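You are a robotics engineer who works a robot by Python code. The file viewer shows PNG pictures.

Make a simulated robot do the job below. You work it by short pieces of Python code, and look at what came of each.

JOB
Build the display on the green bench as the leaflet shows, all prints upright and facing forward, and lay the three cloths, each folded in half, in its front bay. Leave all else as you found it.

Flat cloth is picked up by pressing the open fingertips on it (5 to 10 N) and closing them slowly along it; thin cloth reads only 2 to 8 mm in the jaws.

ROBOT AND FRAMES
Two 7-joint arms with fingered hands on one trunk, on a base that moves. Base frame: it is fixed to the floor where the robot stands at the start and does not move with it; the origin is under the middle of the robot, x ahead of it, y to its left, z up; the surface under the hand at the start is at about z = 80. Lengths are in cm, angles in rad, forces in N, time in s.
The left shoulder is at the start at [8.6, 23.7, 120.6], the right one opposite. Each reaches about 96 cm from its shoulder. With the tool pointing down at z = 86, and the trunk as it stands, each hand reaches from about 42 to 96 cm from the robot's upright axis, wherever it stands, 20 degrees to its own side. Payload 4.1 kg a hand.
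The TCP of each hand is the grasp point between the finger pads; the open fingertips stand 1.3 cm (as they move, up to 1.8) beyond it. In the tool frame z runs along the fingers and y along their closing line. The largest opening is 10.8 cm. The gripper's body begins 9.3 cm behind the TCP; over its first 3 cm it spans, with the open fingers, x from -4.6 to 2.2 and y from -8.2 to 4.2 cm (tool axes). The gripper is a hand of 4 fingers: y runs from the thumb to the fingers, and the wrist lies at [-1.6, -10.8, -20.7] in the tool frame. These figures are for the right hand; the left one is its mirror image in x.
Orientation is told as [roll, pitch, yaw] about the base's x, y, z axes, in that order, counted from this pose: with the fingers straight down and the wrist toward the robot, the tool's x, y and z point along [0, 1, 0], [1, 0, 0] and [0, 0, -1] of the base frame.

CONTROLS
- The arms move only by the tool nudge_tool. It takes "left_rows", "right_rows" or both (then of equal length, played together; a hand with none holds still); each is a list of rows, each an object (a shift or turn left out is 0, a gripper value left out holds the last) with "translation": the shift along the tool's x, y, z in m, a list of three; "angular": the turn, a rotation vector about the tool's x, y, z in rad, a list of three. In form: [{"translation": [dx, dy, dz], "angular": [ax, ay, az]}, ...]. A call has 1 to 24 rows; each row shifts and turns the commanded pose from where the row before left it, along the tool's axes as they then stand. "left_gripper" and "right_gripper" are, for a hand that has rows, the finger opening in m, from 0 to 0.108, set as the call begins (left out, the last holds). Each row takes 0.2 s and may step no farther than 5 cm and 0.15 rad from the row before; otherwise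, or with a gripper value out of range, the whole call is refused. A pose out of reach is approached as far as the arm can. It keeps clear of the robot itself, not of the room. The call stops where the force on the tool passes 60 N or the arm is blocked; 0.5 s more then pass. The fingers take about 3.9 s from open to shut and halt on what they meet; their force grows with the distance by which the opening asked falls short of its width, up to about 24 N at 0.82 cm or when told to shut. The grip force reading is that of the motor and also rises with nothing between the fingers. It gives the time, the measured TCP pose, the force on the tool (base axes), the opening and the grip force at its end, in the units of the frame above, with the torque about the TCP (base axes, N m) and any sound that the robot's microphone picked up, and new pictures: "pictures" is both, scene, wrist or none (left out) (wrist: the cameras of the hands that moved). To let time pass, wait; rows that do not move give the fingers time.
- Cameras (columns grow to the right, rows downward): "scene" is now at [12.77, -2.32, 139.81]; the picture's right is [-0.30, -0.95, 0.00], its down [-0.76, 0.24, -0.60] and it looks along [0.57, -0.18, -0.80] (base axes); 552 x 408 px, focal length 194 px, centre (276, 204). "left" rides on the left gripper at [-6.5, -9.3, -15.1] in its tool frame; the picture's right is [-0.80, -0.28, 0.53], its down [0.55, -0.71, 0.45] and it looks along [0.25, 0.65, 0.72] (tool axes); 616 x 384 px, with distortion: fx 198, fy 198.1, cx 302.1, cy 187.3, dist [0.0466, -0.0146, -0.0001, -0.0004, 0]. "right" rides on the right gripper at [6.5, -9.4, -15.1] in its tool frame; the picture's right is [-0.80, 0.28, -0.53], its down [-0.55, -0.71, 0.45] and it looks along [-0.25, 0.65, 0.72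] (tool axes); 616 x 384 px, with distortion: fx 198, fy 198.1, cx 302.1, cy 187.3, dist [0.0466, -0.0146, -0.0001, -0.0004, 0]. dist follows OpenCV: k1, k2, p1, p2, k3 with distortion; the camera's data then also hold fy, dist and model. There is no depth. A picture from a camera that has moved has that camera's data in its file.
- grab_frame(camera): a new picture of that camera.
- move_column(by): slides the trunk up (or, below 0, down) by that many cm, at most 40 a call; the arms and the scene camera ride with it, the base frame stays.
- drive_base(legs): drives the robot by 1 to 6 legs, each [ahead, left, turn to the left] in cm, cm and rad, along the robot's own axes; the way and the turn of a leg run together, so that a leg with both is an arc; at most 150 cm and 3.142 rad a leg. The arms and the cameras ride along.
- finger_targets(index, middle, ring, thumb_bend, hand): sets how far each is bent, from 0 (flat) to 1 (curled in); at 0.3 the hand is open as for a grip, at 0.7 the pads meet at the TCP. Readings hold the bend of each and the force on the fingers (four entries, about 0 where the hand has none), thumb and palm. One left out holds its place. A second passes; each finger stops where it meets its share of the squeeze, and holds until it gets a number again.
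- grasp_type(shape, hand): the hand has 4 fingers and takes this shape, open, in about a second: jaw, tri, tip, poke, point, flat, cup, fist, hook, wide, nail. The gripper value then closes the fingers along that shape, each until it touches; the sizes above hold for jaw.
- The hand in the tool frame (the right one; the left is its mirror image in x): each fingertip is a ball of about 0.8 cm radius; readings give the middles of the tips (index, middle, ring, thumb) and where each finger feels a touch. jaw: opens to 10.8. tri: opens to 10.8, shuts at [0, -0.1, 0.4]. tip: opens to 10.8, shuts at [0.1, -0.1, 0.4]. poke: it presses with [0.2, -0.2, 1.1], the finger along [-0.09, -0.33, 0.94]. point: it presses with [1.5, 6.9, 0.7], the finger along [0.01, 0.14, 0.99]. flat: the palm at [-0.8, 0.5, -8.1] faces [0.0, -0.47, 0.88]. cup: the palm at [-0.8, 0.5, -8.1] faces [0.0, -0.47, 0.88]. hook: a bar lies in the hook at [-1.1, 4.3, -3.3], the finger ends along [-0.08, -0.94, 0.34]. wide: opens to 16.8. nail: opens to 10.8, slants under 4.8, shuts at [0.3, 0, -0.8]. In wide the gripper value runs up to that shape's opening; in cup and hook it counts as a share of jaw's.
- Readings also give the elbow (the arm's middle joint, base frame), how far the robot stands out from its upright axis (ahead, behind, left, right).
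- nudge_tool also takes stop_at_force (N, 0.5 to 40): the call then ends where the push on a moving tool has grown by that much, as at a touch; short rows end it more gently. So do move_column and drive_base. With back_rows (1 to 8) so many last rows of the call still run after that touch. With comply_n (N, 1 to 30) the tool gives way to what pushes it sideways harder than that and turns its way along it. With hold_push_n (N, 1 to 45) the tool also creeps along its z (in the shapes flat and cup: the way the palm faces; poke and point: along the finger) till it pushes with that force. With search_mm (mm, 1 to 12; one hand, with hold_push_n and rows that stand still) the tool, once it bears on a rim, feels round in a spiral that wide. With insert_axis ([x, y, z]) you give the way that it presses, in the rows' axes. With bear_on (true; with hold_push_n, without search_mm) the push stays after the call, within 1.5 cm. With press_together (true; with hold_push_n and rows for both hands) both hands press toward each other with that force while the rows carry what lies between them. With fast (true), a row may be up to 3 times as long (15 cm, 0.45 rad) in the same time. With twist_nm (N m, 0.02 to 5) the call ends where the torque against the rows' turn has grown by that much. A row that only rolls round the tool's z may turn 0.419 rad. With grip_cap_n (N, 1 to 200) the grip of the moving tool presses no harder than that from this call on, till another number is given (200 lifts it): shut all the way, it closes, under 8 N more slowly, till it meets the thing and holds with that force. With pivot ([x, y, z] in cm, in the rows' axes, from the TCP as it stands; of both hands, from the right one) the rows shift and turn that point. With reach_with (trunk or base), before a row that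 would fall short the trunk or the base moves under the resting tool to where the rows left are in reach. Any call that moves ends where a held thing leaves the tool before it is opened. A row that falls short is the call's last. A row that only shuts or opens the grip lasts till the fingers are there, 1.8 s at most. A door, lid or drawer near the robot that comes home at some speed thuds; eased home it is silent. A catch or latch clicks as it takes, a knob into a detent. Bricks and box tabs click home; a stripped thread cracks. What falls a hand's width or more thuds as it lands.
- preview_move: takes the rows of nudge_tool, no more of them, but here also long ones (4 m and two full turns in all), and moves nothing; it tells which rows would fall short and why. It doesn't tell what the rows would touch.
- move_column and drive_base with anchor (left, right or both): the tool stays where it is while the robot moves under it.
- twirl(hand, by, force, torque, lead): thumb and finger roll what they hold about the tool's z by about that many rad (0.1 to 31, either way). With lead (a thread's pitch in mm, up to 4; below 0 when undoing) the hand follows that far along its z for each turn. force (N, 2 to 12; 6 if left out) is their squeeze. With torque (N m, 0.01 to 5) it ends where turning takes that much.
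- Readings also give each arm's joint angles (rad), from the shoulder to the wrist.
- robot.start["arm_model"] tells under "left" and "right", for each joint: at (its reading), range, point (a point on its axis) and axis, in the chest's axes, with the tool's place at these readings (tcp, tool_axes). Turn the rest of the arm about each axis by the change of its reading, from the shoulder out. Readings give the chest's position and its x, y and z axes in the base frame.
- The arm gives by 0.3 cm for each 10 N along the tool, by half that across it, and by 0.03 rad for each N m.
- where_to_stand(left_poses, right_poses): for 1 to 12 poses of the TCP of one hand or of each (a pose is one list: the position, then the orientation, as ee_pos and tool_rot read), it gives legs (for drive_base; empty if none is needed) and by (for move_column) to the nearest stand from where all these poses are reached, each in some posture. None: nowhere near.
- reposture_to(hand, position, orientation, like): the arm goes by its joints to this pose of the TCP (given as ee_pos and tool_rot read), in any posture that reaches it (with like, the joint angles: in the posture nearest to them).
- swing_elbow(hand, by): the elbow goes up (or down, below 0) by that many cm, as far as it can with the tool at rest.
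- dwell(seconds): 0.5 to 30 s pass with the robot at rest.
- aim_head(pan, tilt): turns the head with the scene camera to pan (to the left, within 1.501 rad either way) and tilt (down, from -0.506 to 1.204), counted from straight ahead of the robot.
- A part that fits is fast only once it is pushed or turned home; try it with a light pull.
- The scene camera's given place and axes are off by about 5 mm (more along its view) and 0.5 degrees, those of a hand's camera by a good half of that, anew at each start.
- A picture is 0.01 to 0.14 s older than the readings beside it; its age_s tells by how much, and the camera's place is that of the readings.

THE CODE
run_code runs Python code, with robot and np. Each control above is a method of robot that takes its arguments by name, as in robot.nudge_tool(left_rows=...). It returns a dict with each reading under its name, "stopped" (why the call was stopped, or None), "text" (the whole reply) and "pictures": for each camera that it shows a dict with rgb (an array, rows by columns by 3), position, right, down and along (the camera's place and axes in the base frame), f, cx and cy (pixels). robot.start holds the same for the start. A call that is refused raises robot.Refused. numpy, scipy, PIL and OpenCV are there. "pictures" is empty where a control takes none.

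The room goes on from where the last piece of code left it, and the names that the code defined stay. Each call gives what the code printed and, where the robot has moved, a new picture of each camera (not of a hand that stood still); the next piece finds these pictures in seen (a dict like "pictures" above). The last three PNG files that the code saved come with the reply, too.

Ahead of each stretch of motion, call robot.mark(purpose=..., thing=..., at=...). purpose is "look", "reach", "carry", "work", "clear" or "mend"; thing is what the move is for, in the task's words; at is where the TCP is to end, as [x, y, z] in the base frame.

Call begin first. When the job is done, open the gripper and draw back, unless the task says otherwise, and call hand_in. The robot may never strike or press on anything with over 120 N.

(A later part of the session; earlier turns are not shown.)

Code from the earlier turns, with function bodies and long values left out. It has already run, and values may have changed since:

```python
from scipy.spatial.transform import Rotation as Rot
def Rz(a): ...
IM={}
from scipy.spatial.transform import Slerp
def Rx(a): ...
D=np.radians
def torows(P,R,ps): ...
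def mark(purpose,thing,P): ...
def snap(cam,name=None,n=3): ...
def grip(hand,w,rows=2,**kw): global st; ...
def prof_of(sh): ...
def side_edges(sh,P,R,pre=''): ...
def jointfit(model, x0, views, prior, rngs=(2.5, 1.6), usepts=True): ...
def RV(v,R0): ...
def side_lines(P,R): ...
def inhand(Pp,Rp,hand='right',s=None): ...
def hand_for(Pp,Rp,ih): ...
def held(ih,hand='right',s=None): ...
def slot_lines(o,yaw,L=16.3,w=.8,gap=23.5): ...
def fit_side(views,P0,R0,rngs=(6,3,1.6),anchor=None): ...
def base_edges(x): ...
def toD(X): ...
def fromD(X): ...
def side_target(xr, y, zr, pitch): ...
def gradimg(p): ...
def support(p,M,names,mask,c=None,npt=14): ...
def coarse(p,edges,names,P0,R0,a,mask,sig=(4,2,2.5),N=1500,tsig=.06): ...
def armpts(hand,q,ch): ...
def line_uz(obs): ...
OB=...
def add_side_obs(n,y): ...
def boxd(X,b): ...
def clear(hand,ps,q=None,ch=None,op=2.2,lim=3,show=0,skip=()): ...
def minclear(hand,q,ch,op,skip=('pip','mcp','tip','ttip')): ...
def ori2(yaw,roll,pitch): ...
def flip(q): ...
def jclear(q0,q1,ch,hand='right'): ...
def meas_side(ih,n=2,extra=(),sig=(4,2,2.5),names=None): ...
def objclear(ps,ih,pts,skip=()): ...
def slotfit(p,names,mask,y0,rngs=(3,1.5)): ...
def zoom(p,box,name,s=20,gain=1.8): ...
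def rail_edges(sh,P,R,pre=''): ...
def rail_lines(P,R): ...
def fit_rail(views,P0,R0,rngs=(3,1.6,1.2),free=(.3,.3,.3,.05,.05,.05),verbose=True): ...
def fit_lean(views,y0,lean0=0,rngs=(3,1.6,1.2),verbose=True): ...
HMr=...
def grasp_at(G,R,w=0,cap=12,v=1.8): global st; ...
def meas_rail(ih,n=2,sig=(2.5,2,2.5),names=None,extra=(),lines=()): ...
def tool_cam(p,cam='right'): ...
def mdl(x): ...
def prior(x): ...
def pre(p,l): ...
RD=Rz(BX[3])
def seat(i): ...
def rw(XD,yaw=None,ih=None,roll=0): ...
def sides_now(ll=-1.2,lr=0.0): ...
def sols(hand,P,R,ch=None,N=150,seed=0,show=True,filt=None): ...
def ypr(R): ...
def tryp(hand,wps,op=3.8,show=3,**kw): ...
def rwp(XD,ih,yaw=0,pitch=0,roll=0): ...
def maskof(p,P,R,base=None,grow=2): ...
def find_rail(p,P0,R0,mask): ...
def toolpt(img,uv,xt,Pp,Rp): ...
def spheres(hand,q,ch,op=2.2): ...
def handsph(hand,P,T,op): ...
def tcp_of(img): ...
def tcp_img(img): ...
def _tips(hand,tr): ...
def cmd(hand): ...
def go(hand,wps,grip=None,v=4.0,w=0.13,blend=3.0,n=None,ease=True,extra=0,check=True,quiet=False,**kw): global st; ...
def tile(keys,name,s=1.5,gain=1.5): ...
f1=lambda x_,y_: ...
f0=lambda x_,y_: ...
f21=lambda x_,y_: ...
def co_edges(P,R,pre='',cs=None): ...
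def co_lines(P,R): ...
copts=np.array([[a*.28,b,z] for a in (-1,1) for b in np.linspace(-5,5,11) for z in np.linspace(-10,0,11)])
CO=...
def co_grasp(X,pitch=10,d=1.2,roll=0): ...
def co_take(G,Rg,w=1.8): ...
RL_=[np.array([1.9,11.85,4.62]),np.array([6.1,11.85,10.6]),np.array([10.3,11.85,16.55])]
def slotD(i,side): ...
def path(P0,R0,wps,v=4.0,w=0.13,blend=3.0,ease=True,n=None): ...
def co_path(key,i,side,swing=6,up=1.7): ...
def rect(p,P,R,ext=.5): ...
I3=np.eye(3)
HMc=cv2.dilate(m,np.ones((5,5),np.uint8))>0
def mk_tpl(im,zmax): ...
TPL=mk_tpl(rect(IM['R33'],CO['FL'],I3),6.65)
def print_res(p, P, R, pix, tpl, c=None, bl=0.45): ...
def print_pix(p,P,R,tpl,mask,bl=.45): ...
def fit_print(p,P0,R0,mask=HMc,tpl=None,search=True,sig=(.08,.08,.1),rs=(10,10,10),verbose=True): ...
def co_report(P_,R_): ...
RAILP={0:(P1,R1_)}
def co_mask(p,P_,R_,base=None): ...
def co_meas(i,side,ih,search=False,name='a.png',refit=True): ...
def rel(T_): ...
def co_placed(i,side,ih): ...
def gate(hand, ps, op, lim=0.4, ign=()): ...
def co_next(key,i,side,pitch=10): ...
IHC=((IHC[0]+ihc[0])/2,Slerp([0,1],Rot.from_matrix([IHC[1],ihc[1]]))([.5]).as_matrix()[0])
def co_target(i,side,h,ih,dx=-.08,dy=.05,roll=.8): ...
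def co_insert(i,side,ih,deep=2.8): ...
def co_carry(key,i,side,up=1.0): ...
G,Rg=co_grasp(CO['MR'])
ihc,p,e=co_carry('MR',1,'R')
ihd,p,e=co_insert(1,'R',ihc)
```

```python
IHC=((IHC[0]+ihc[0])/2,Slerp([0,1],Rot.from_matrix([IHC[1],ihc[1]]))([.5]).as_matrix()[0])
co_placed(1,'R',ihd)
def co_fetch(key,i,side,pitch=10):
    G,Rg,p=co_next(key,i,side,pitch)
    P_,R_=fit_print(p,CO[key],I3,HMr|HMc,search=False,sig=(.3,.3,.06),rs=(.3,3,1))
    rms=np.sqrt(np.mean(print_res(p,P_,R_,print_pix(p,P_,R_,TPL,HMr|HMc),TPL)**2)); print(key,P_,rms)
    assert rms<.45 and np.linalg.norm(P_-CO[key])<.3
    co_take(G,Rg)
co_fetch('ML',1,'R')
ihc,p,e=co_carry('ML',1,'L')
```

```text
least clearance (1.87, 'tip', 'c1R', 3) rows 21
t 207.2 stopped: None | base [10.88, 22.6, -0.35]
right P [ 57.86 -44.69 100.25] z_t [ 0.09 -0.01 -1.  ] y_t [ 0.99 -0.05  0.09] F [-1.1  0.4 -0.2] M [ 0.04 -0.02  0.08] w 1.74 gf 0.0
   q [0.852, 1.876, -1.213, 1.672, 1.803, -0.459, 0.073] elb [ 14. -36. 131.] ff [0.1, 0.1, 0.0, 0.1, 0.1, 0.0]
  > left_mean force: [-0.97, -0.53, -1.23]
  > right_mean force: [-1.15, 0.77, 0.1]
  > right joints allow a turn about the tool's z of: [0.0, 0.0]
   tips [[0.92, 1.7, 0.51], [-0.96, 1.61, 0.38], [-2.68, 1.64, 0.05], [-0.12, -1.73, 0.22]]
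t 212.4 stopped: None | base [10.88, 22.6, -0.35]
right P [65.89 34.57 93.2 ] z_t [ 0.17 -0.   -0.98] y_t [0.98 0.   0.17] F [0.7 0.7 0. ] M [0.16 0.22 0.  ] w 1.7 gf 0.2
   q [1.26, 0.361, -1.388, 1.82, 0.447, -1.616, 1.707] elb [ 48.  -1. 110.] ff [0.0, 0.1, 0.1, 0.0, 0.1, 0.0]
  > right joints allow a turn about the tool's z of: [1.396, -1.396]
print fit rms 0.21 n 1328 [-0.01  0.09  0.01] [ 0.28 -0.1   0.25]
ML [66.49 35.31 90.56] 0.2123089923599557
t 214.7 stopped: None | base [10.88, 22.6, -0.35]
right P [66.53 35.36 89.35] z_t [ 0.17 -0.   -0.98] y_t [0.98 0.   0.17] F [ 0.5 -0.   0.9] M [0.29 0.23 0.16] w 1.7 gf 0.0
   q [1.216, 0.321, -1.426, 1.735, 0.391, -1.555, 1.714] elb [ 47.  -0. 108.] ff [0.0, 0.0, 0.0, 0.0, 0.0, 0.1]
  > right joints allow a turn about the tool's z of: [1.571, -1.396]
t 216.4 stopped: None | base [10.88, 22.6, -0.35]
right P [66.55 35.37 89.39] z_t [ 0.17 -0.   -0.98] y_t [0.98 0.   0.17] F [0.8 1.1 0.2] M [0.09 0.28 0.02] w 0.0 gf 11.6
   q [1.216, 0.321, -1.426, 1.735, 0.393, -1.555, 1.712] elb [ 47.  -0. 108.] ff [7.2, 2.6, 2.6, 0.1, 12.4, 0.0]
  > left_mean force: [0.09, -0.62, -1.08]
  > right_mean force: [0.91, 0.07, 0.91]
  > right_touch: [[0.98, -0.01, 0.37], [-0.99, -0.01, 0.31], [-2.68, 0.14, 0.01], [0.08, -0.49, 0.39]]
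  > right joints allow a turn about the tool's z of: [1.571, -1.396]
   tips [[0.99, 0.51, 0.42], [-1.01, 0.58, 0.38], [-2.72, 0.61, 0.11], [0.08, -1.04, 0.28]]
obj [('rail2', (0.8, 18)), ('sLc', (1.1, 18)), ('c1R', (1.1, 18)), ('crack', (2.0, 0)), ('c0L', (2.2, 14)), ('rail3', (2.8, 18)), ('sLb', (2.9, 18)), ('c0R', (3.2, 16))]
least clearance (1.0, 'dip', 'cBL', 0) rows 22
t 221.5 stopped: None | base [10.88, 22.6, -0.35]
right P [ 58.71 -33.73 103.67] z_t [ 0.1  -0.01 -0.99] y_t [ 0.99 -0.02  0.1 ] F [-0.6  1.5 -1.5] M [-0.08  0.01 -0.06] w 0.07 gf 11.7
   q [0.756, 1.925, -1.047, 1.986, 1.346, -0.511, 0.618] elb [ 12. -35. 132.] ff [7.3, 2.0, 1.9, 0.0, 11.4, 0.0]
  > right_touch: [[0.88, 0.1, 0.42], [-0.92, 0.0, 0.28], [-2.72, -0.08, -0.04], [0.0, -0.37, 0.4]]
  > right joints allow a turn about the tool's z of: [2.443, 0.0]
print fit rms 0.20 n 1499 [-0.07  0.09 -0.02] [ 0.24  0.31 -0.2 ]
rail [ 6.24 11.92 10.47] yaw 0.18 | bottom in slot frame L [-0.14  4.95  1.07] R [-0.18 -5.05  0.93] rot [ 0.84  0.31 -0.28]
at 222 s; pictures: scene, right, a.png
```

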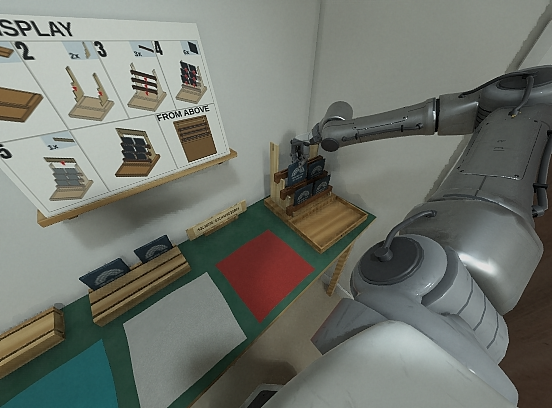

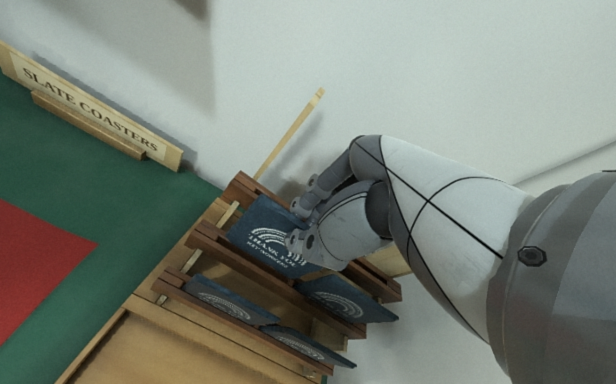

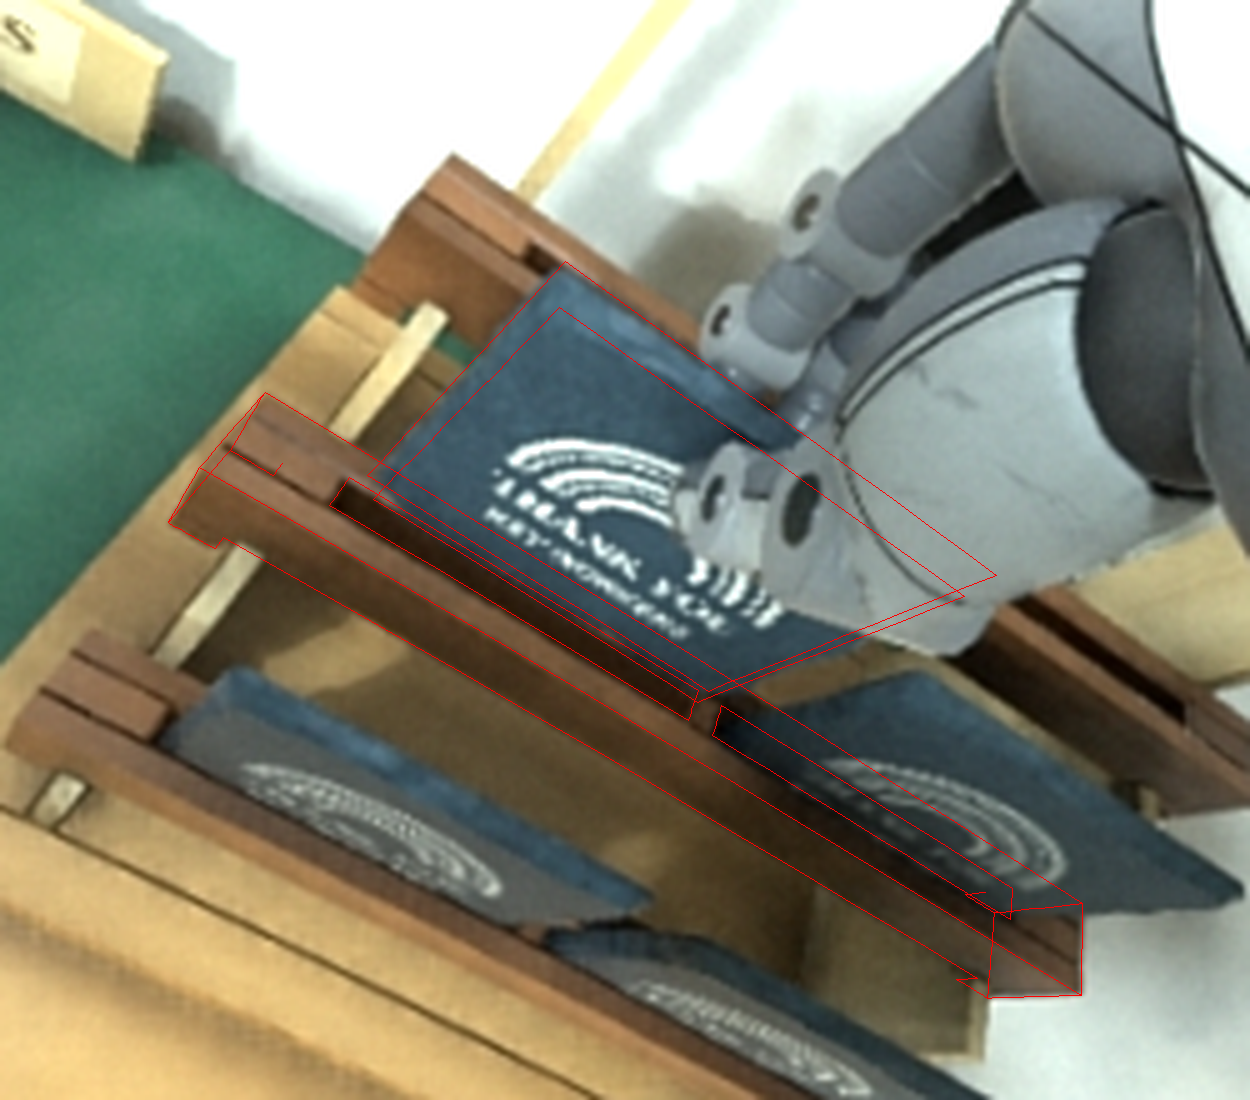

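```python
Pr_,Rr_=RAILP[1]; RAILP[1]=(Pr_+RD@[-.02,0,.05],Rr_)
ihd,p,e=co_insert(1,'L',ihc)
```

```text
t 225.1 stopped: stopped in row 14 (right hand): the force on the tool changed by as much as was asked; the commanded pose now lies on the row's line, as far along as the tool got | base [10.88, 22.6, -0.35]
right P [ 58.73 -33.57 100.36] z_t [ 0.1  -0.01 -0.99] y_t [ 0.99 -0.01  0.1 ] F [-0.5  1.1  0. ] M [ 0.03  0.06 -0.15] w 0.0 gf 11.5
   q [0.7, 1.892, -1.079, 1.981, 1.211, -0.443, 0.712] elb [ 13. -36. 131.] ff [8.2, 2.2, 2.0, 0.0, 12.6, 0.0]
  > right_touch: [[0.99, 0.14, 0.4], [-0.94, -0.1, 0.32], [-2.75, -0.09, -0.04], [0.01, -0.52, 0.46]]
  > right joints allow a turn about the tool's z of: [2.443, 0.0]
  > stopped in row 14 (right hand): the force on the tool changed by as much as was asked; the commanded pose now lies on the row's line, as far along as the tool got
print fit rms 0.17 n 1561 [-0.04  0.03  0.01] [-0.09  1.04  0.22]
rail [ 6.22 11.92 10.52] yaw 0.18 | bottom in slot frame L [-0.34  5.1  -2.29] R [-0.28 -4.9  -2.41] rot [0.64 1.23 0.34]
at 225 s; pictures: scene, right, a.png
```

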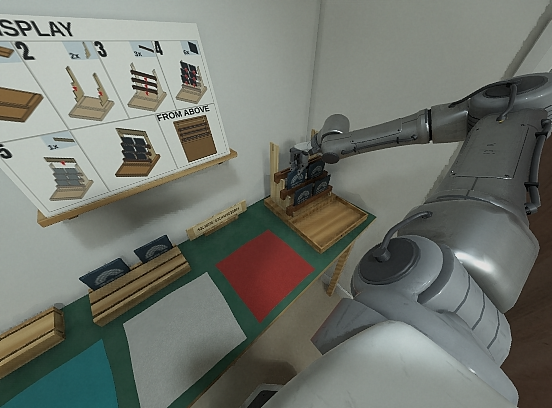

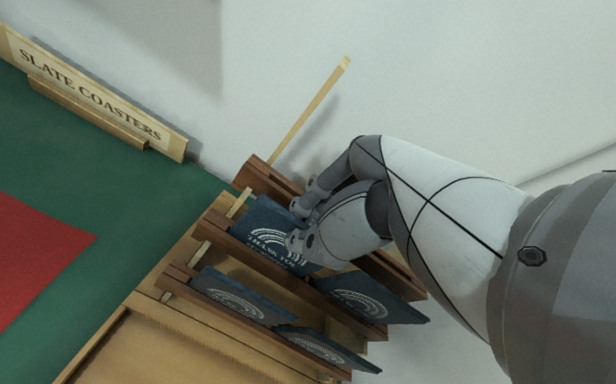

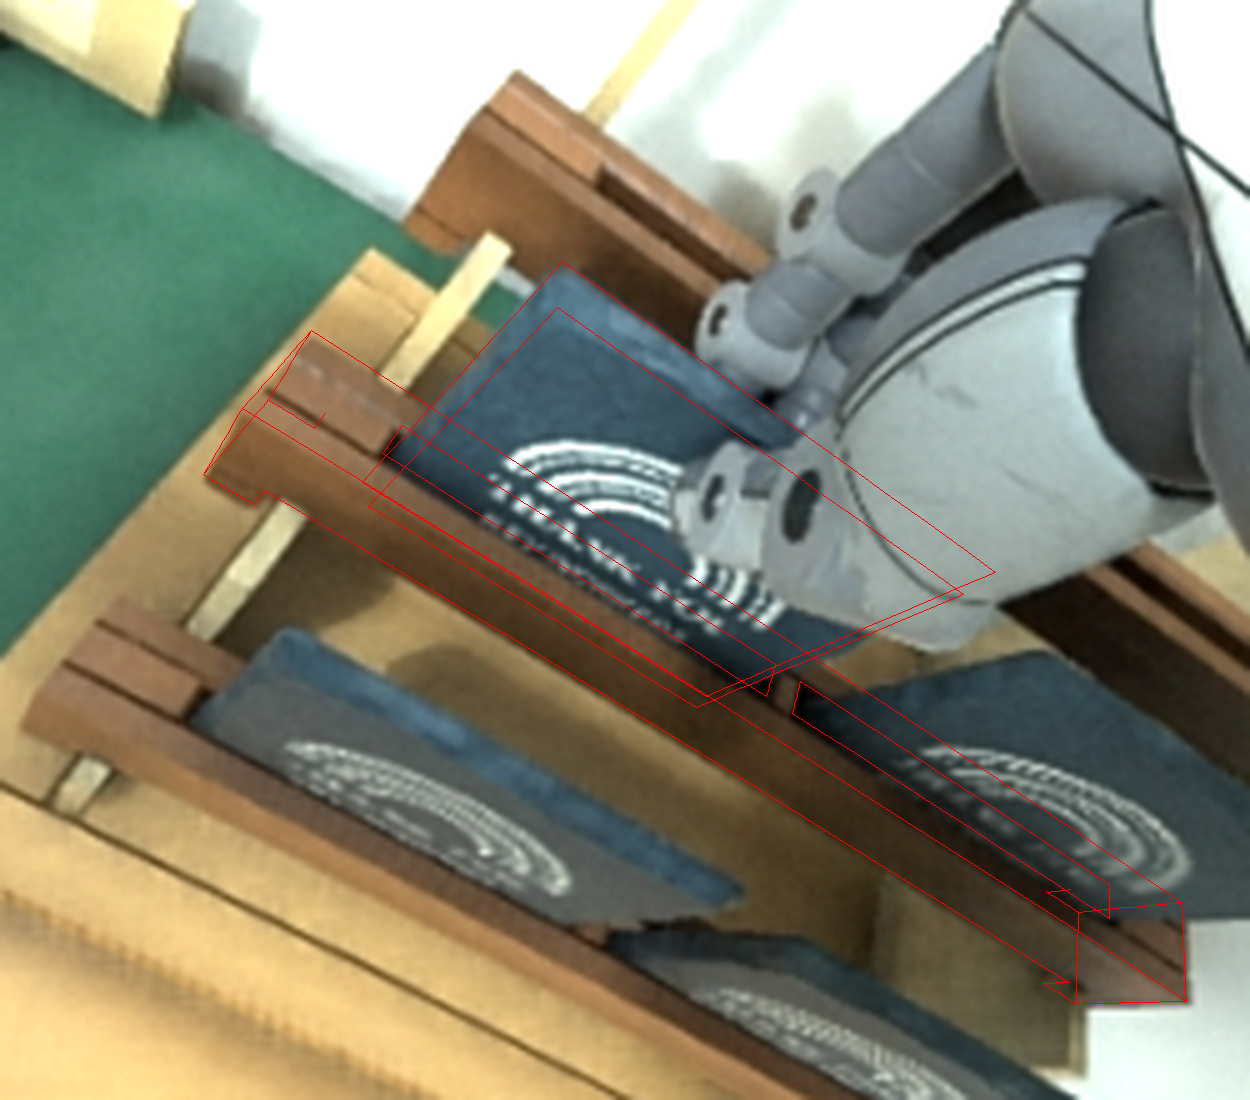

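```python
co_placed(1,'L',ihd)
CO['BR'][0]=CO['BL'][0]=70.98; CO['BL'][1]=35.28
for key,pt,side in (('BR',12,'R'),('BL',12,'L')):
    G,Rg=co_grasp(CO[key],pt); print(key,G)
    q=clear('right',[(G+[-.6,-.8,3.8],Rg),(G,Rg),(G+[0,0,4.4],Rg),(G+[-6,-4,6.8],Rg)],q=[1.17,.7,-1.38,2.0,.42,-1.5,1.67],op=1.8,show=1)
RAILP[2]=(fromD(RL_[2]+[.05,.05,0]),RD@Rz(D(.2)))
for side in 'RL':
    T_=[co_target(2,side,h,IHC) for h in (3,1,-2.4)]; q=clear('right',T_,op=1.8,show=1)
    P,R=cmd('right'); print(robot.preview_move(right_rows=torows(P,R,[(P+[0,0,8],R)]+T_))['text'].split('\n')[0])
```

```text
BR [71.01 21.9  89.36]
0 [70.4 21.1 93.2] [ 1.19  0.67 -1.38  1.91  0.41 -1.41  1.63] elb [ 46. -13. 112.] err 0.0
1 [71.  21.9 89.4] [ 1.15  0.62 -1.42  1.83  0.35 -1.36  1.64] elb [ 45. -12. 110.] err 0.0
2 [71.  21.9 93.8] [ 1.2   0.65 -1.38  1.89  0.42 -1.41  1.62] elb [ 46. -12. 112.] err 0.0
3 [65.  17.9 96.2] [ 1.17  0.79 -1.35  2.16  0.42 -1.53  1.66] elb [ 44. -17. 113.] err 0.0
rows 4 ikerr 0.0 [(('ttip', 'cBR'), (0.5, 1)), (('tip', 'cBR'), (0.6, 1)), (('pip', 'wall'), (0.8, 1)), (('mid', 'wall'), (1.3, 1)), (('hand', 'shelf'), (1.4, 2)), (('tIP', 'cBR'), (1.6, 1)), (('dip', 'wall'), (1.7, 1)), (('dip', 'cBR'), (1.7, 1)), (('prox', 'wall'), (2.0, 2)), (('mid', 'cBR'), (2.4, 1))]
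BL [71.01 35.43 89.36]
0 [70.4 34.6 93.2] [ 1.3   0.35 -1.42  1.66  0.45 -1.48  1.68] elb [ 48.  -0. 112.] err 0.0
1 [71.  35.4 89.4] [ 1.27  0.31 -1.47  1.57  0.41 -1.42  1.7 ] elb [ 48.   1. 110.] err 0.0
2 [71.  35.4 93.8] [ 1.32  0.33 -1.42  1.63  0.47 -1.47  1.67] elb [ 48.   1. 112.] err 0.0
3 [65.  31.4 96.2] [ 1.28  0.45 -1.39  1.93  0.46 -1.64  1.73] elb [ 48.  -4. 112.] err 0.0
rows 4 ikerr 0.0 [(('ttip', 'cBL'), (0.5, 1)), (('tip', 'cBL'), (0.6, 1)), (('pip', 'wall'), (0.8, 1)), (('mid', 'wall'), (1.3, 1)), (('hand', 'shelf'), (1.4, 2)), (('hand', 'brk2'), (1.5, 2)), (('tIP', 'cBL'), (1.6, 1)), (('dip', 'wall'), (1.7, 1)), (('dip', 'cBL'), (1.7, 1)), (('prox', 'wall'), (2.0, 2))]
0 [ 62.  -45.  111.7] [ 0.94  1.79 -0.94  1.47  1.83 -0.83 -0.02] elb [ 17. -36. 130.] err 0.0
1 [ 62.  -45.  109.7] [ 0.91  1.79 -0.96  1.49  1.83 -0.78 -0.01] elb [ 16. -36. 130.] err 0.0
2 [ 62.  -45.  106.3] [ 0.86  1.78 -0.99  1.5   1.82 -0.7  -0.01] elb [ 17. -36. 129.] err 0.0
rows 3 ikerr 0.0 [(('pip', 'sRd'), (2.2, 2)), (('prox', 'sRd'), (2.2, 2)), (('tip', 'sRd'), (2.5, 1)), (('mid', 'sRd'), (2.5, 2)), (('dip', 'sRd'), (2.6, 2))]
every row is in reach
0 [ 62.8 -33.8 111.7] [ 0.92  1.82 -0.92  1.82  1.54 -0.8   0.43] elb [ 16. -36. 131.] err 0.0
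1 [ 62.8 -33.8 109.7] [ 0.89  1.82 -0.94  1.84  1.5  -0.75  0.46] elb [ 16. -36. 131.] err 0.0
2 [ 62.8 -33.8 106.3] [ 0.84  1.8  -0.98  1.85  1.44 -0.68  0.51] elb [ 16. -36. 130.] err 0.0
rows 3 ikerr 0.0 []
every row is in reach
at 225 s; pictures: scene
```

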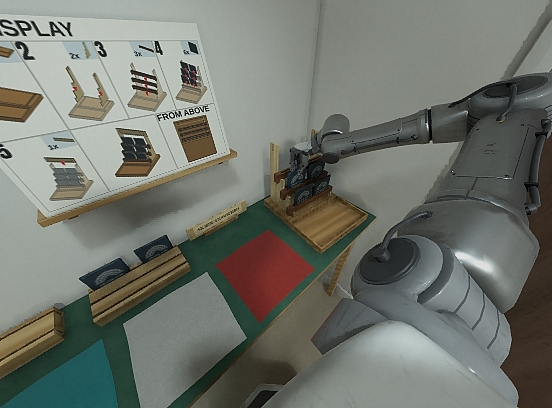

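```python
IHC=((IHC[0]+ihc[0])/2,Slerp([0,1],Rot.from_matrix([IHC[1],ihc[1]]))([.5]).as_matrix()[0])
co_fetch('BR',1,'L',14)
ihc,p,e=co_carry('BR',2,'R')
```

```text
least clearance (1.55, 'pip', 'wall', 15) rows 16
t 227.2 stopped: None | base [10.88, 22.6, -0.35]
right P [ 58.7  -33.48 100.32] z_t [ 0.1  -0.01 -0.99] y_t [ 0.99 -0.01  0.1 ] F [-0.9 -0.  -0.8] M [ 0.31 -0.14 -0.07] w 1.85 gf 0.0
   q [0.698, 1.894, -1.079, 1.986, 1.203, -0.442, 0.721] elb [ 13. -36. 131.] ff [0.1, 0.0, 0.1, 0.1, 0.0, 0.0]
  > left_mean force: [-0.12, -1.42, -0.48]
  > right_mean force: [-0.28, 0.91, -0.94]
  > right joints allow a turn about the tool's z of: [2.443, 0.0]
   tips [[0.83, 1.66, 0.55], [-0.98, 1.64, 0.32], [-2.81, 1.71, 0.04], [-0.07, -1.79, 0.26]]
t 230.9 stopped: None | base [10.88, 22.6, -0.35]
right P [70.33 21.19 93.15] z_t [ 0.24 -0.   -0.97] y_t [ 0.97 -0.    0.24] F [ 0.7 -1.6 -0.9] M [0.39 0.12 0.22] w 1.85 gf 0.0
   q [1.08, 0.635, -1.274, 1.932, 0.305, -1.477, 1.543] elb [ 44. -13. 108.] ff [0.1, 0.0, 0.1, 0.1, 0.0, 0.0]
  > right joints allow a turn about the tool's z of: [1.396, -1.396]
print fit rms 0.24 n 1449 [ 0.04 -0.01 -0.01] [0.24 0.   0.26]
BR [71.02 21.74 90.54] 0.24278932189033287
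t 233.6 stopped: None | base [10.88, 22.6, -0.35]
right P [71.03 21.89 89.4 ] z_t [ 0.24 -0.   -0.97] y_t [ 0.97 -0.    0.24] F [ 1.   0.3 -1.2] M [ 0.14 -0.01 -0.02] w 1.85 gf 0.0
   q [1.051, 0.597, -1.314, 1.852, 0.251, -1.419, 1.56] elb [ 44. -12. 106.] ff [0.0, 0.0, 0.0, 0.0, 0.0, 0.1]
  > right joints allow a turn about the tool's z of: [0.873, -1.396]
t 235.5 stopped: None | base [10.88, 22.6, -0.35]
right P [71.01 21.89 89.39] z_t [ 0.24 -0.   -0.97] y_t [0.97 0.   0.24] F [-0.4 -0.5 -0.5] M [ 0.26 -0.   -0.04] w 0.15 gf 12.0
   q [1.051, 0.597, -1.314, 1.852, 0.253, -1.417, 1.56] elb [ 44. -12. 106.] ff [7.1, 2.0, 1.9, 0.0, 11.5, 0.1]
  > left_mean force: [-0.67, -0.26, -0.09]
  > right_mean force: [0.27, -0.2, -0.61]
  > right_touch: [[0.9, 0.1, 0.23], [-0.84, 0.16, 0.22], [-2.76, 0.25, -0.12], [0.08, -0.39, 0.46]]
  > right joints allow a turn about the tool's z of: [0.873, -1.396]
   tips [[0.91, 0.49, 0.32], [-0.9, 0.73, 0.39], [-2.78, 0.75, 0.07], [0.12, -0.98, 0.26]]
obj [('rail3', (0.8, 19)), ('sRd', (1.3, 19)), ('c1L', (1.4, 14)), ('c1R', (1.5, 14)), ('crack', (1.9, 0)), ('sRc', (3.0, 19)), ('sign', (3.9, 1))]
least clearance (1.47, 'pip', 'wall', 0) rows 23
t 241.7 stopped: None | base [10.88, 22.6, -0.35]
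right P [ 62.   -45.1  109.76] z_t [ 0.1  -0.01 -0.99] y_t [ 0.99 -0.02  0.1 ] F [ 0.3  1.2 -2.2] M [ 0.1  -0.01 -0.04] w 0.15 gf 11.8
   q [0.326, 1.569, -0.066, 1.48, 1.536, -1.068, 0.026] elb [ 17. -37. 121.] ff [7.3, 1.2, 1.3, 0.1, 10.1, 0.1]
  > right_touch: [[0.85, 0.01, 0.28], [-1.01, 0.04, 0.34], [-2.76, -0.01, 0.07], [0.06, -0.49, 0.42]]
  > right joints allow a turn about the tool's z of: [2.793, -1.047]
print fit rms 0.23 n 1277 [-0.05 -0.05 -0.01] [ 0.07 -1.85  3.43]
rail [10.36 11.77 16.53] yaw 0.06 | bottom in slot frame L [-0.18  5.1   1.12] R [ 0.47 -4.88  0.98] rot [ 0.84 -1.94  3.7 ]
at 242 s; pictures: scene, right, a.png
```

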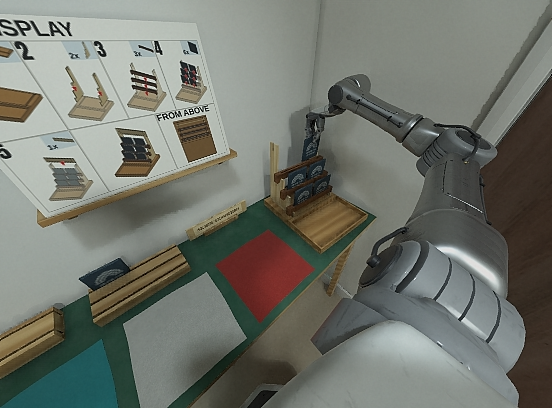

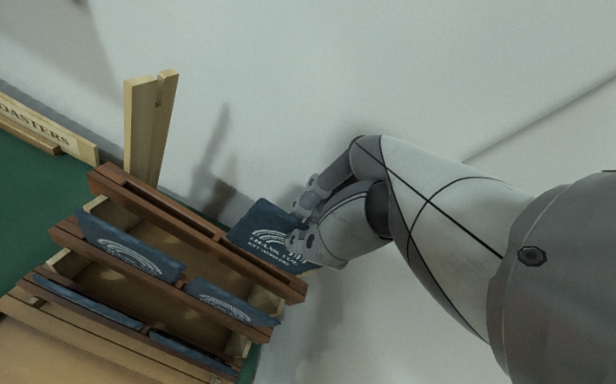

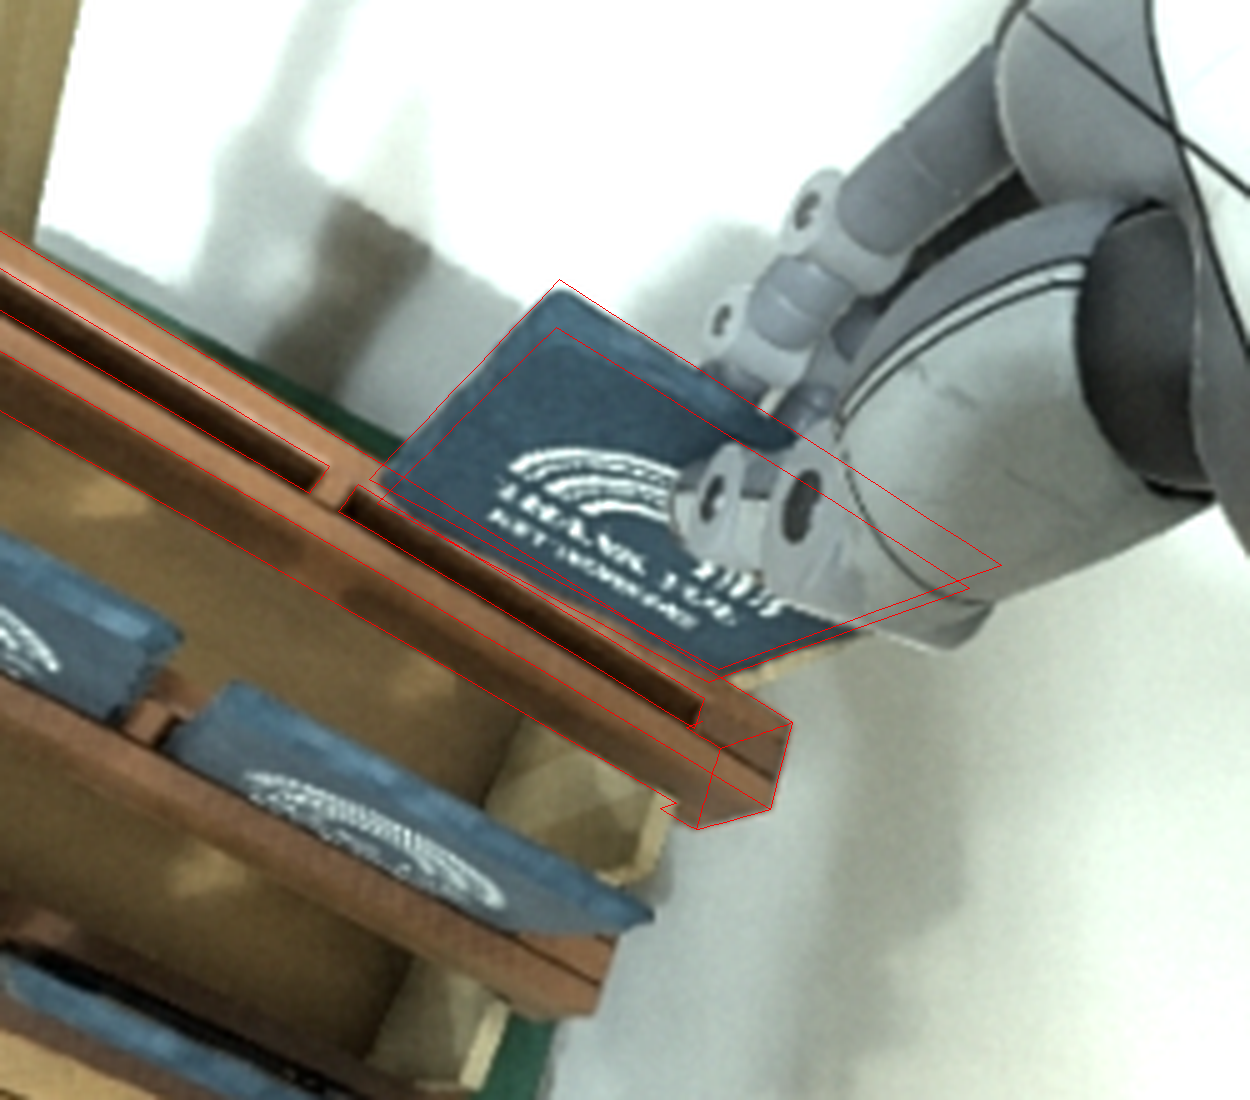

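```python
ihd,p,e=co_insert(2,'R',ihc)
```

```text
t 245.0 stopped: stopped in row 14 (right hand): the force on the tool changed by as much as was asked; the commanded pose now lies on the row's line, as far along as the tool got | base [10.88, 22.6, -0.35]
right P [ 62.05 -45.11 106.39] z_t [ 0.06 -0.01 -1.  ] y_t [ 0.99 -0.08  0.07] F [-0.3  0.1  0.2] M [0.07 0.05 0.05] w 0.15 gf 12.1
   q [0.309, 1.543, -0.113, 1.503, 1.457, -1.045, 0.126] elb [ 17. -37. 120.] ff [7.0, 1.2, 1.6, 0.0, 9.8, 0.0]
  > right_touch: [[0.87, 0.02, 0.4], [-1.03, -0.04, 0.31], [-2.77, -0.01, 0.05], [0.02, -0.46, 0.33]]
  > right joints allow a turn about the tool's z of: [2.793, -1.047]
  > stopped in row 14 (right hand): the force on the tool changed by as much as was asked; the commanded pose now lies on the row's line, as far along as the tool got
print fit rms 0.22 n 1295 [-0.02  0.02  0.  ] [0.05 0.46 0.25]
rail [10.36 11.77 16.53] yaw 0.06 | bottom in slot frame L [-0.24  5.12 -2.24] R [-0.2  -4.87 -2.39] rot [0.9  0.56 0.22]
at 245 s; pictures: scene, right, a.png
```

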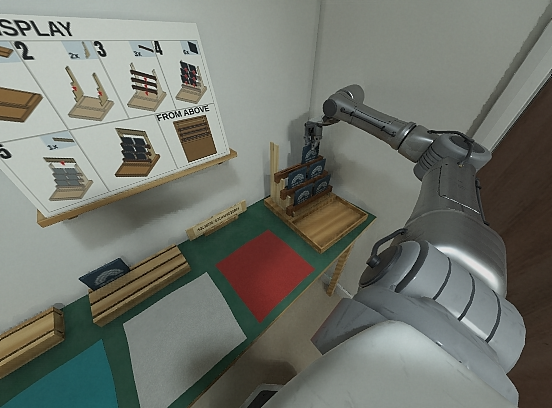

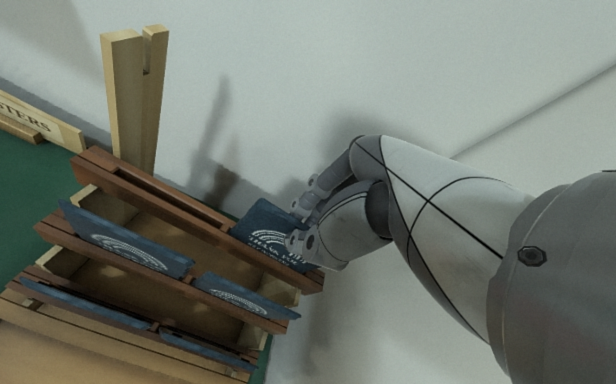

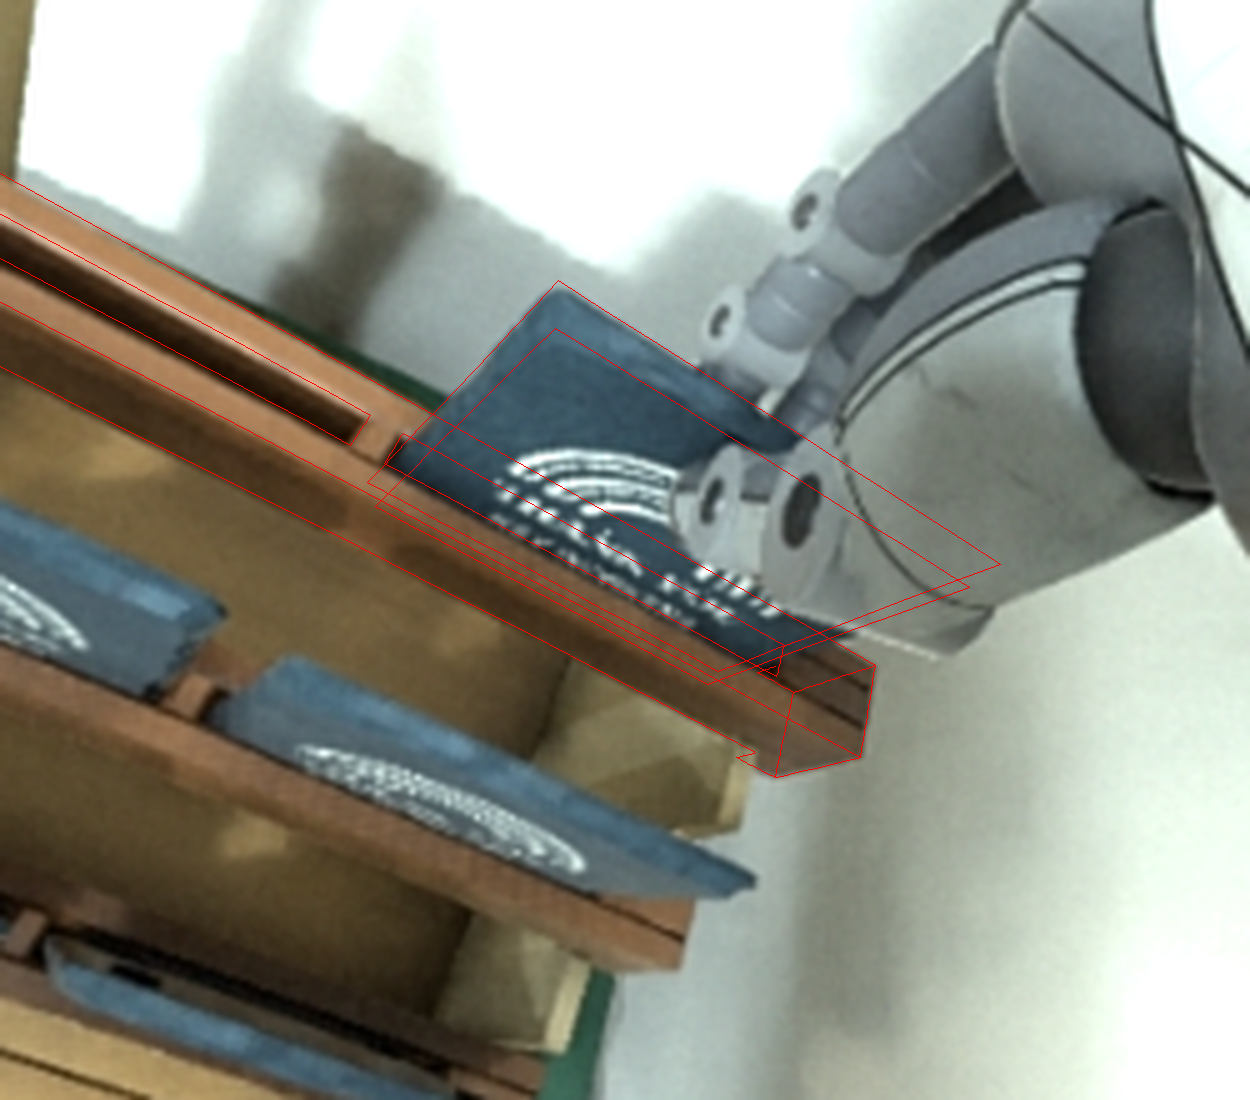

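```python
IM['R35']=p
def co_next(key,i,side,pitch=10):
    G,Rg=co_grasp(CO[key],pitch); P,R=cmd('right'); XD=toD(P)
    wps=[(P+[0,0,3.6],R),(fromD([3.2,23,XD[2]+3.8]),ori2(-2,0,5)),(np.array([58,0,101]),ori2(0,0,10)),(G+[-.6,-.8,3.8],Rg)]
    vs=[2.5,4.6,4.9,4.9]; gate('right',path(P,R,wps,v=vs),1.8,.8,ign=('c%d%s'%(i,side),'rail2','rail3'))
    mark('clear','coaster',P); grip('right',1.8,rows=1)
    mark('reach','coaster',G); go('right',wps,v=vs)
    p=snap('right',None,2)
    return G,Rg,p
IHC=((IHC[0]+2*ihc[0])/3,Slerp([0,1],Rot.from_matrix([IHC[1],ihc[1]]))([.67]).as_matrix()[0])
co_placed(2,'R',ihd)
co_fetch('BL',2,'R',14)
ihc,p,e=co_carry('BL',2,'L'); IM['R36']=p
```

```text
least clearance (1.41, 'tip', 'c2R', 3) rows 22
t 246.3 stopped: None | base [10.88, 22.6, -0.35]
right P [ 62.04 -45.1  106.44] z_t [ 0.06 -0.01 -1.  ] y_t [ 0.99 -0.08  0.07] F [-0.   0.1  1. ] M [0.08 0.09 0.05] w 1.85 gf 0.0
   q [0.311, 1.543, -0.113, 1.503, 1.457, -1.045, 0.126] elb [ 17. -37. 120.] ff [0.0, 0.0, 0.0, 0.0, 0.0, 0.1]
  > left_mean force: [-0.78, 1.27, 0.62]
  > right_mean force: [-0.03, 0.1, 0.8]
  > right joints allow a turn about the tool's z of: [2.793, -1.047]
   tips [[0.9, 1.78, 0.42], [-1.04, 1.66, 0.41], [-2.81, 1.68, 0.01], [-0.06, -1.8, 0.39]]
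t 251.8 stopped: None | base [10.88, 22.6, -0.35]
right P [70.44 34.57 93.13] z_t [ 0.24  0.   -0.97] y_t [ 0.97 -0.    0.24] F [-0.2  0.5 -0.5] M [ 0.18 -0.06  0.04] w 1.85 gf 0.0
   q [1.077, 0.246, -1.168, 1.648, 0.199, -1.588, 1.438] elb [ 45.   1. 103.] ff [0.0, 0.0, 0.1, 0.0, 0.1, 0.0]
  > right joints allow a turn about the tool's z of: [0.873, -2.967]
print fit rms 0.29 n 1522 [0.   0.05 0.  ] [ 0.38 -0.02  0.19]
BL [70.98 35.32 90.55] 0.29043361388850675
t 254.0 stopped: None | base [10.88, 22.6, -0.35]
right P [71.08 35.34 89.32] z_t [ 0.24 -0.   -0.97] y_t [ 0.97 -0.    0.24] F [ 2.1 -1.1 -1. ] M [0.44 0.26 0.13] w 1.85 gf 0.0
   q [1.054, 0.222, -1.216, 1.562, 0.166, -1.51, 1.471] elb [ 45.   2. 102.] ff [0.0, 0.0, 0.1, 0.0, 0.1, 0.0]
  > right joints allow a turn about the tool's z of: [1.222, -2.793]
t 255.9 stopped: None | base [10.88, 22.6, -0.35]
right P [71.08 35.35 89.35] z_t [ 0.24 -0.   -0.97] y_t [ 0.97 -0.    0.24] F [ 0.8 -0.5 -1.1] M [0.27 0.16 0.16] w 0.0 gf 12.0
   q [1.054, 0.222, -1.216, 1.562, 0.168, -1.51, 1.47] elb [ 45.   2. 102.] ff [6.1, 3.0, 2.7, 0.0, 12.2, 0.0]
  > left_mean force: [-0.22, 1.56, 0.68]
  > right_mean force: [0.95, -1.38, -0.81]
  > right_touch: [[1.01, 0.24, 0.29], [-0.87, 0.25, 0.29], [-2.81, 0.18, -0.13], [0.14, -0.47, 0.45]]
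  > right joints allow a turn about the tool's z of: [1.222, -2.793]
   tips [[0.9, 0.65, 0.41], [-0.89, 0.77, 0.48], [-2.78, 0.78, -0.02], [0.09, -0.87, 0.27]]
obj [('rail3', (0.8, 19)), ('c2R', (1.0, 19)), ('sLd', (1.3, 19)), ('c1L', (1.5, 15)), ('crack', (1.9, 0)), ('c1R', (3.0, 17)), ('sLc', (3.0, 19))]
least clearance (1.48, 'pip', 'wall', 1) rows 23
t 261.1 stopped: None | base [10.88, 22.6, -0.35]
right P [ 62.88 -34.18 109.76] z_t [ 0.08 -0.01 -1.  ] y_t [ 0.99 -0.06  0.08] F [-1.  -0.2 -2.6] M [ 0.29 -0.2   0.01] w 0.0 gf 12.1
   q [0.335, 1.433, 0.016, 1.806, 1.241, -1.258, 0.405] elb [ 18. -36. 117.] ff [6.8, 2.3, 1.5, 0.1, 10.7, 0.0]
  > right_touch: [[0.98, 0.24, 0.4], [-0.99, 0.14, 0.48], [-2.71, 0.04, -0.11], [0.05, -0.46, 0.4]]
  > right joints allow a turn about the tool's z of: [3.142, -1.745]
print fit rms 0.21 n 1414 [0.08 0.13 0.05] [ 0.17  1.28 -0.51]
rail [10.36 11.72 16.54] yaw 0.17 | bottom in slot frame L [-0.11  5.02  1.15] R [-0.24 -4.97  1.04] rot [ 0.66  1.3  -0.71]
at 261 s; pictures: scene, right, a.png
```

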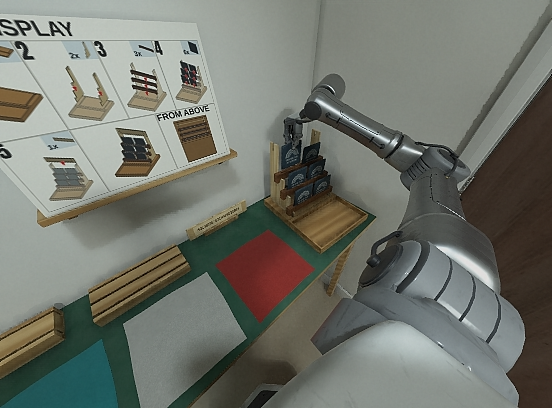

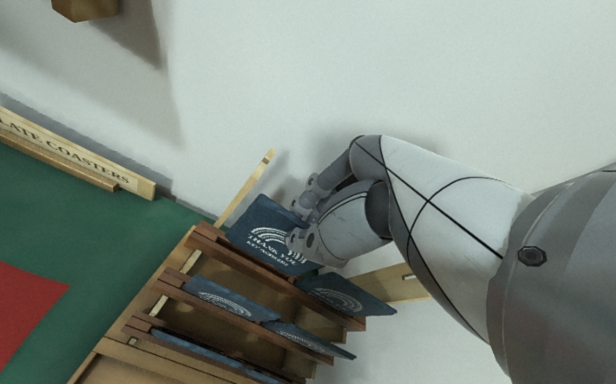

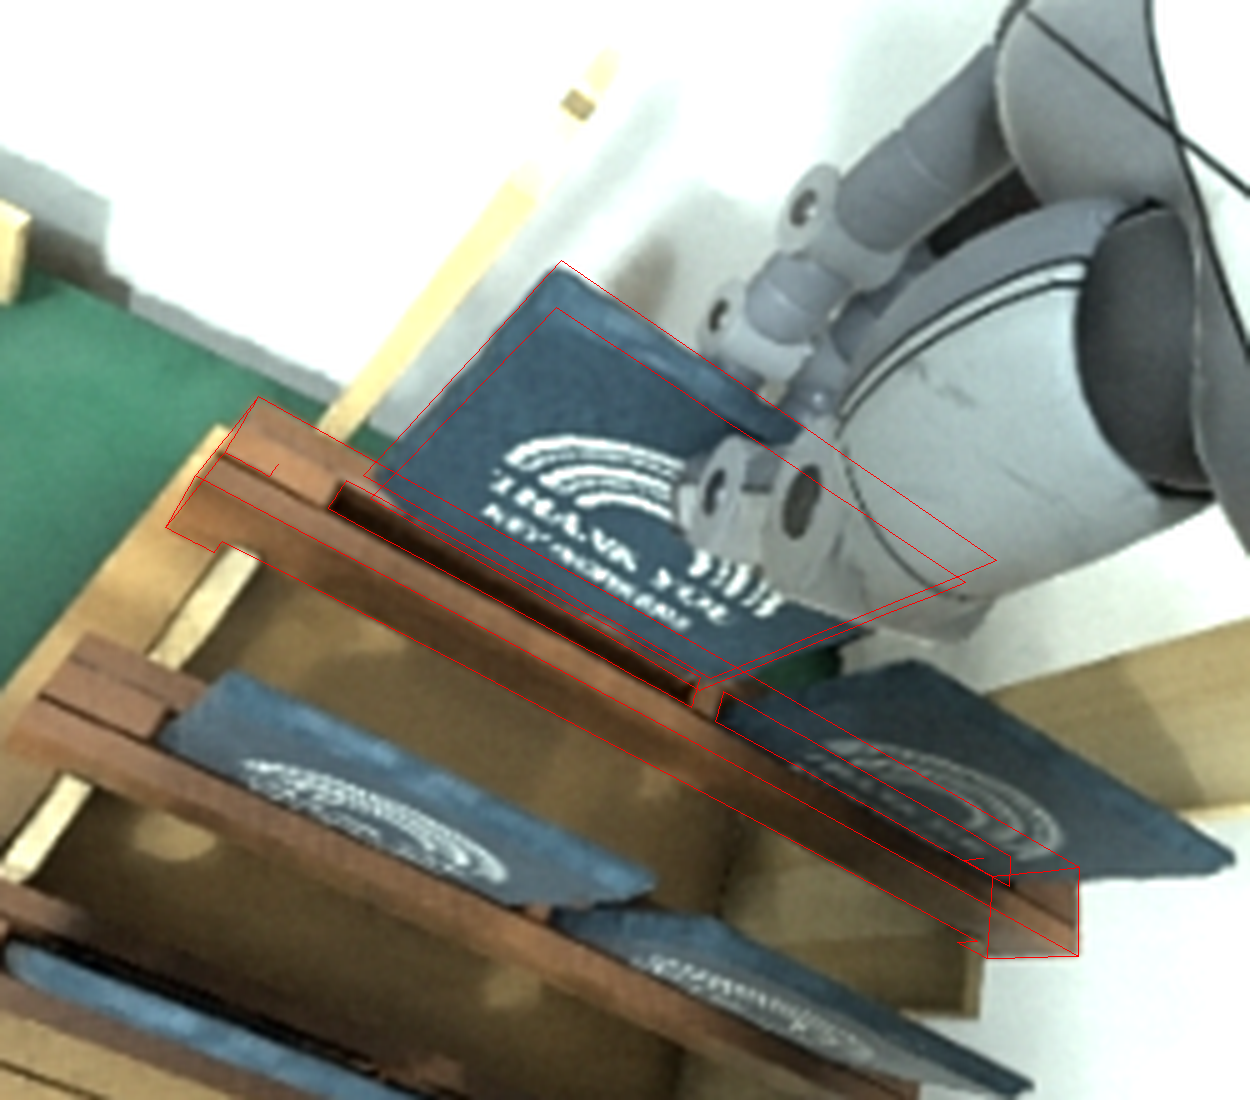

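```python
ihd,p,e=co_insert(2,'L',ihc); IM['R37']=p; IM['S11']=snap('scene')
zoom(IM['R22'],(150,10,350,190),'b.png',7,1.3); zoom(IM['R24'],(0,0,170,110),'c.png',8,1.3)
```

```text
t 264.5 stopped: stopped in row 14 (right hand): the force on the tool changed by as much as was asked; the commanded pose now lies on the row's line, as far along as the tool got | base [10.88, 22.6, -0.35]
right P [ 62.81 -34.11 106.32] z_t [ 0.1  -0.01 -0.99] y_t [ 0.99 -0.04  0.1 ] F [-1.7 -1.1  0.9] M [ 0.33 -0.19  0.1 ] w 0.0 gf 11.7
   q [0.251, 1.389, 0.037, 1.827, 1.192, -1.187, 0.391] elb [ 17. -36. 114.] ff [7.1, 2.7, 1.6, 0.1, 11.3, 0.0]
  > right_touch: [[1.0, 0.17, 0.41], [-1.01, 0.11, 0.3], [-2.68, 0.1, -0.06], [0.11, -0.42, 0.45]]
  > right joints allow a turn about the tool's z of: [2.618, -2.967]
  > stopped in row 14 (right hand): the force on the tool changed by as much as was asked; the commanded pose now lies on the row's line, as far along as the tool got
print fit rms 0.19 n 1491 [0.   0.01 0.  ] [ 0.08  1.09 -0.04]
rail [10.36 11.72 16.54] yaw 0.17 | bottom in slot frame L [-0.26  5.14 -2.27] R [-0.2  -4.86 -2.43] rot [0.92 1.2  0.31]
at 265 s; pictures: scene, right, a.png, b.png, c.png
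```

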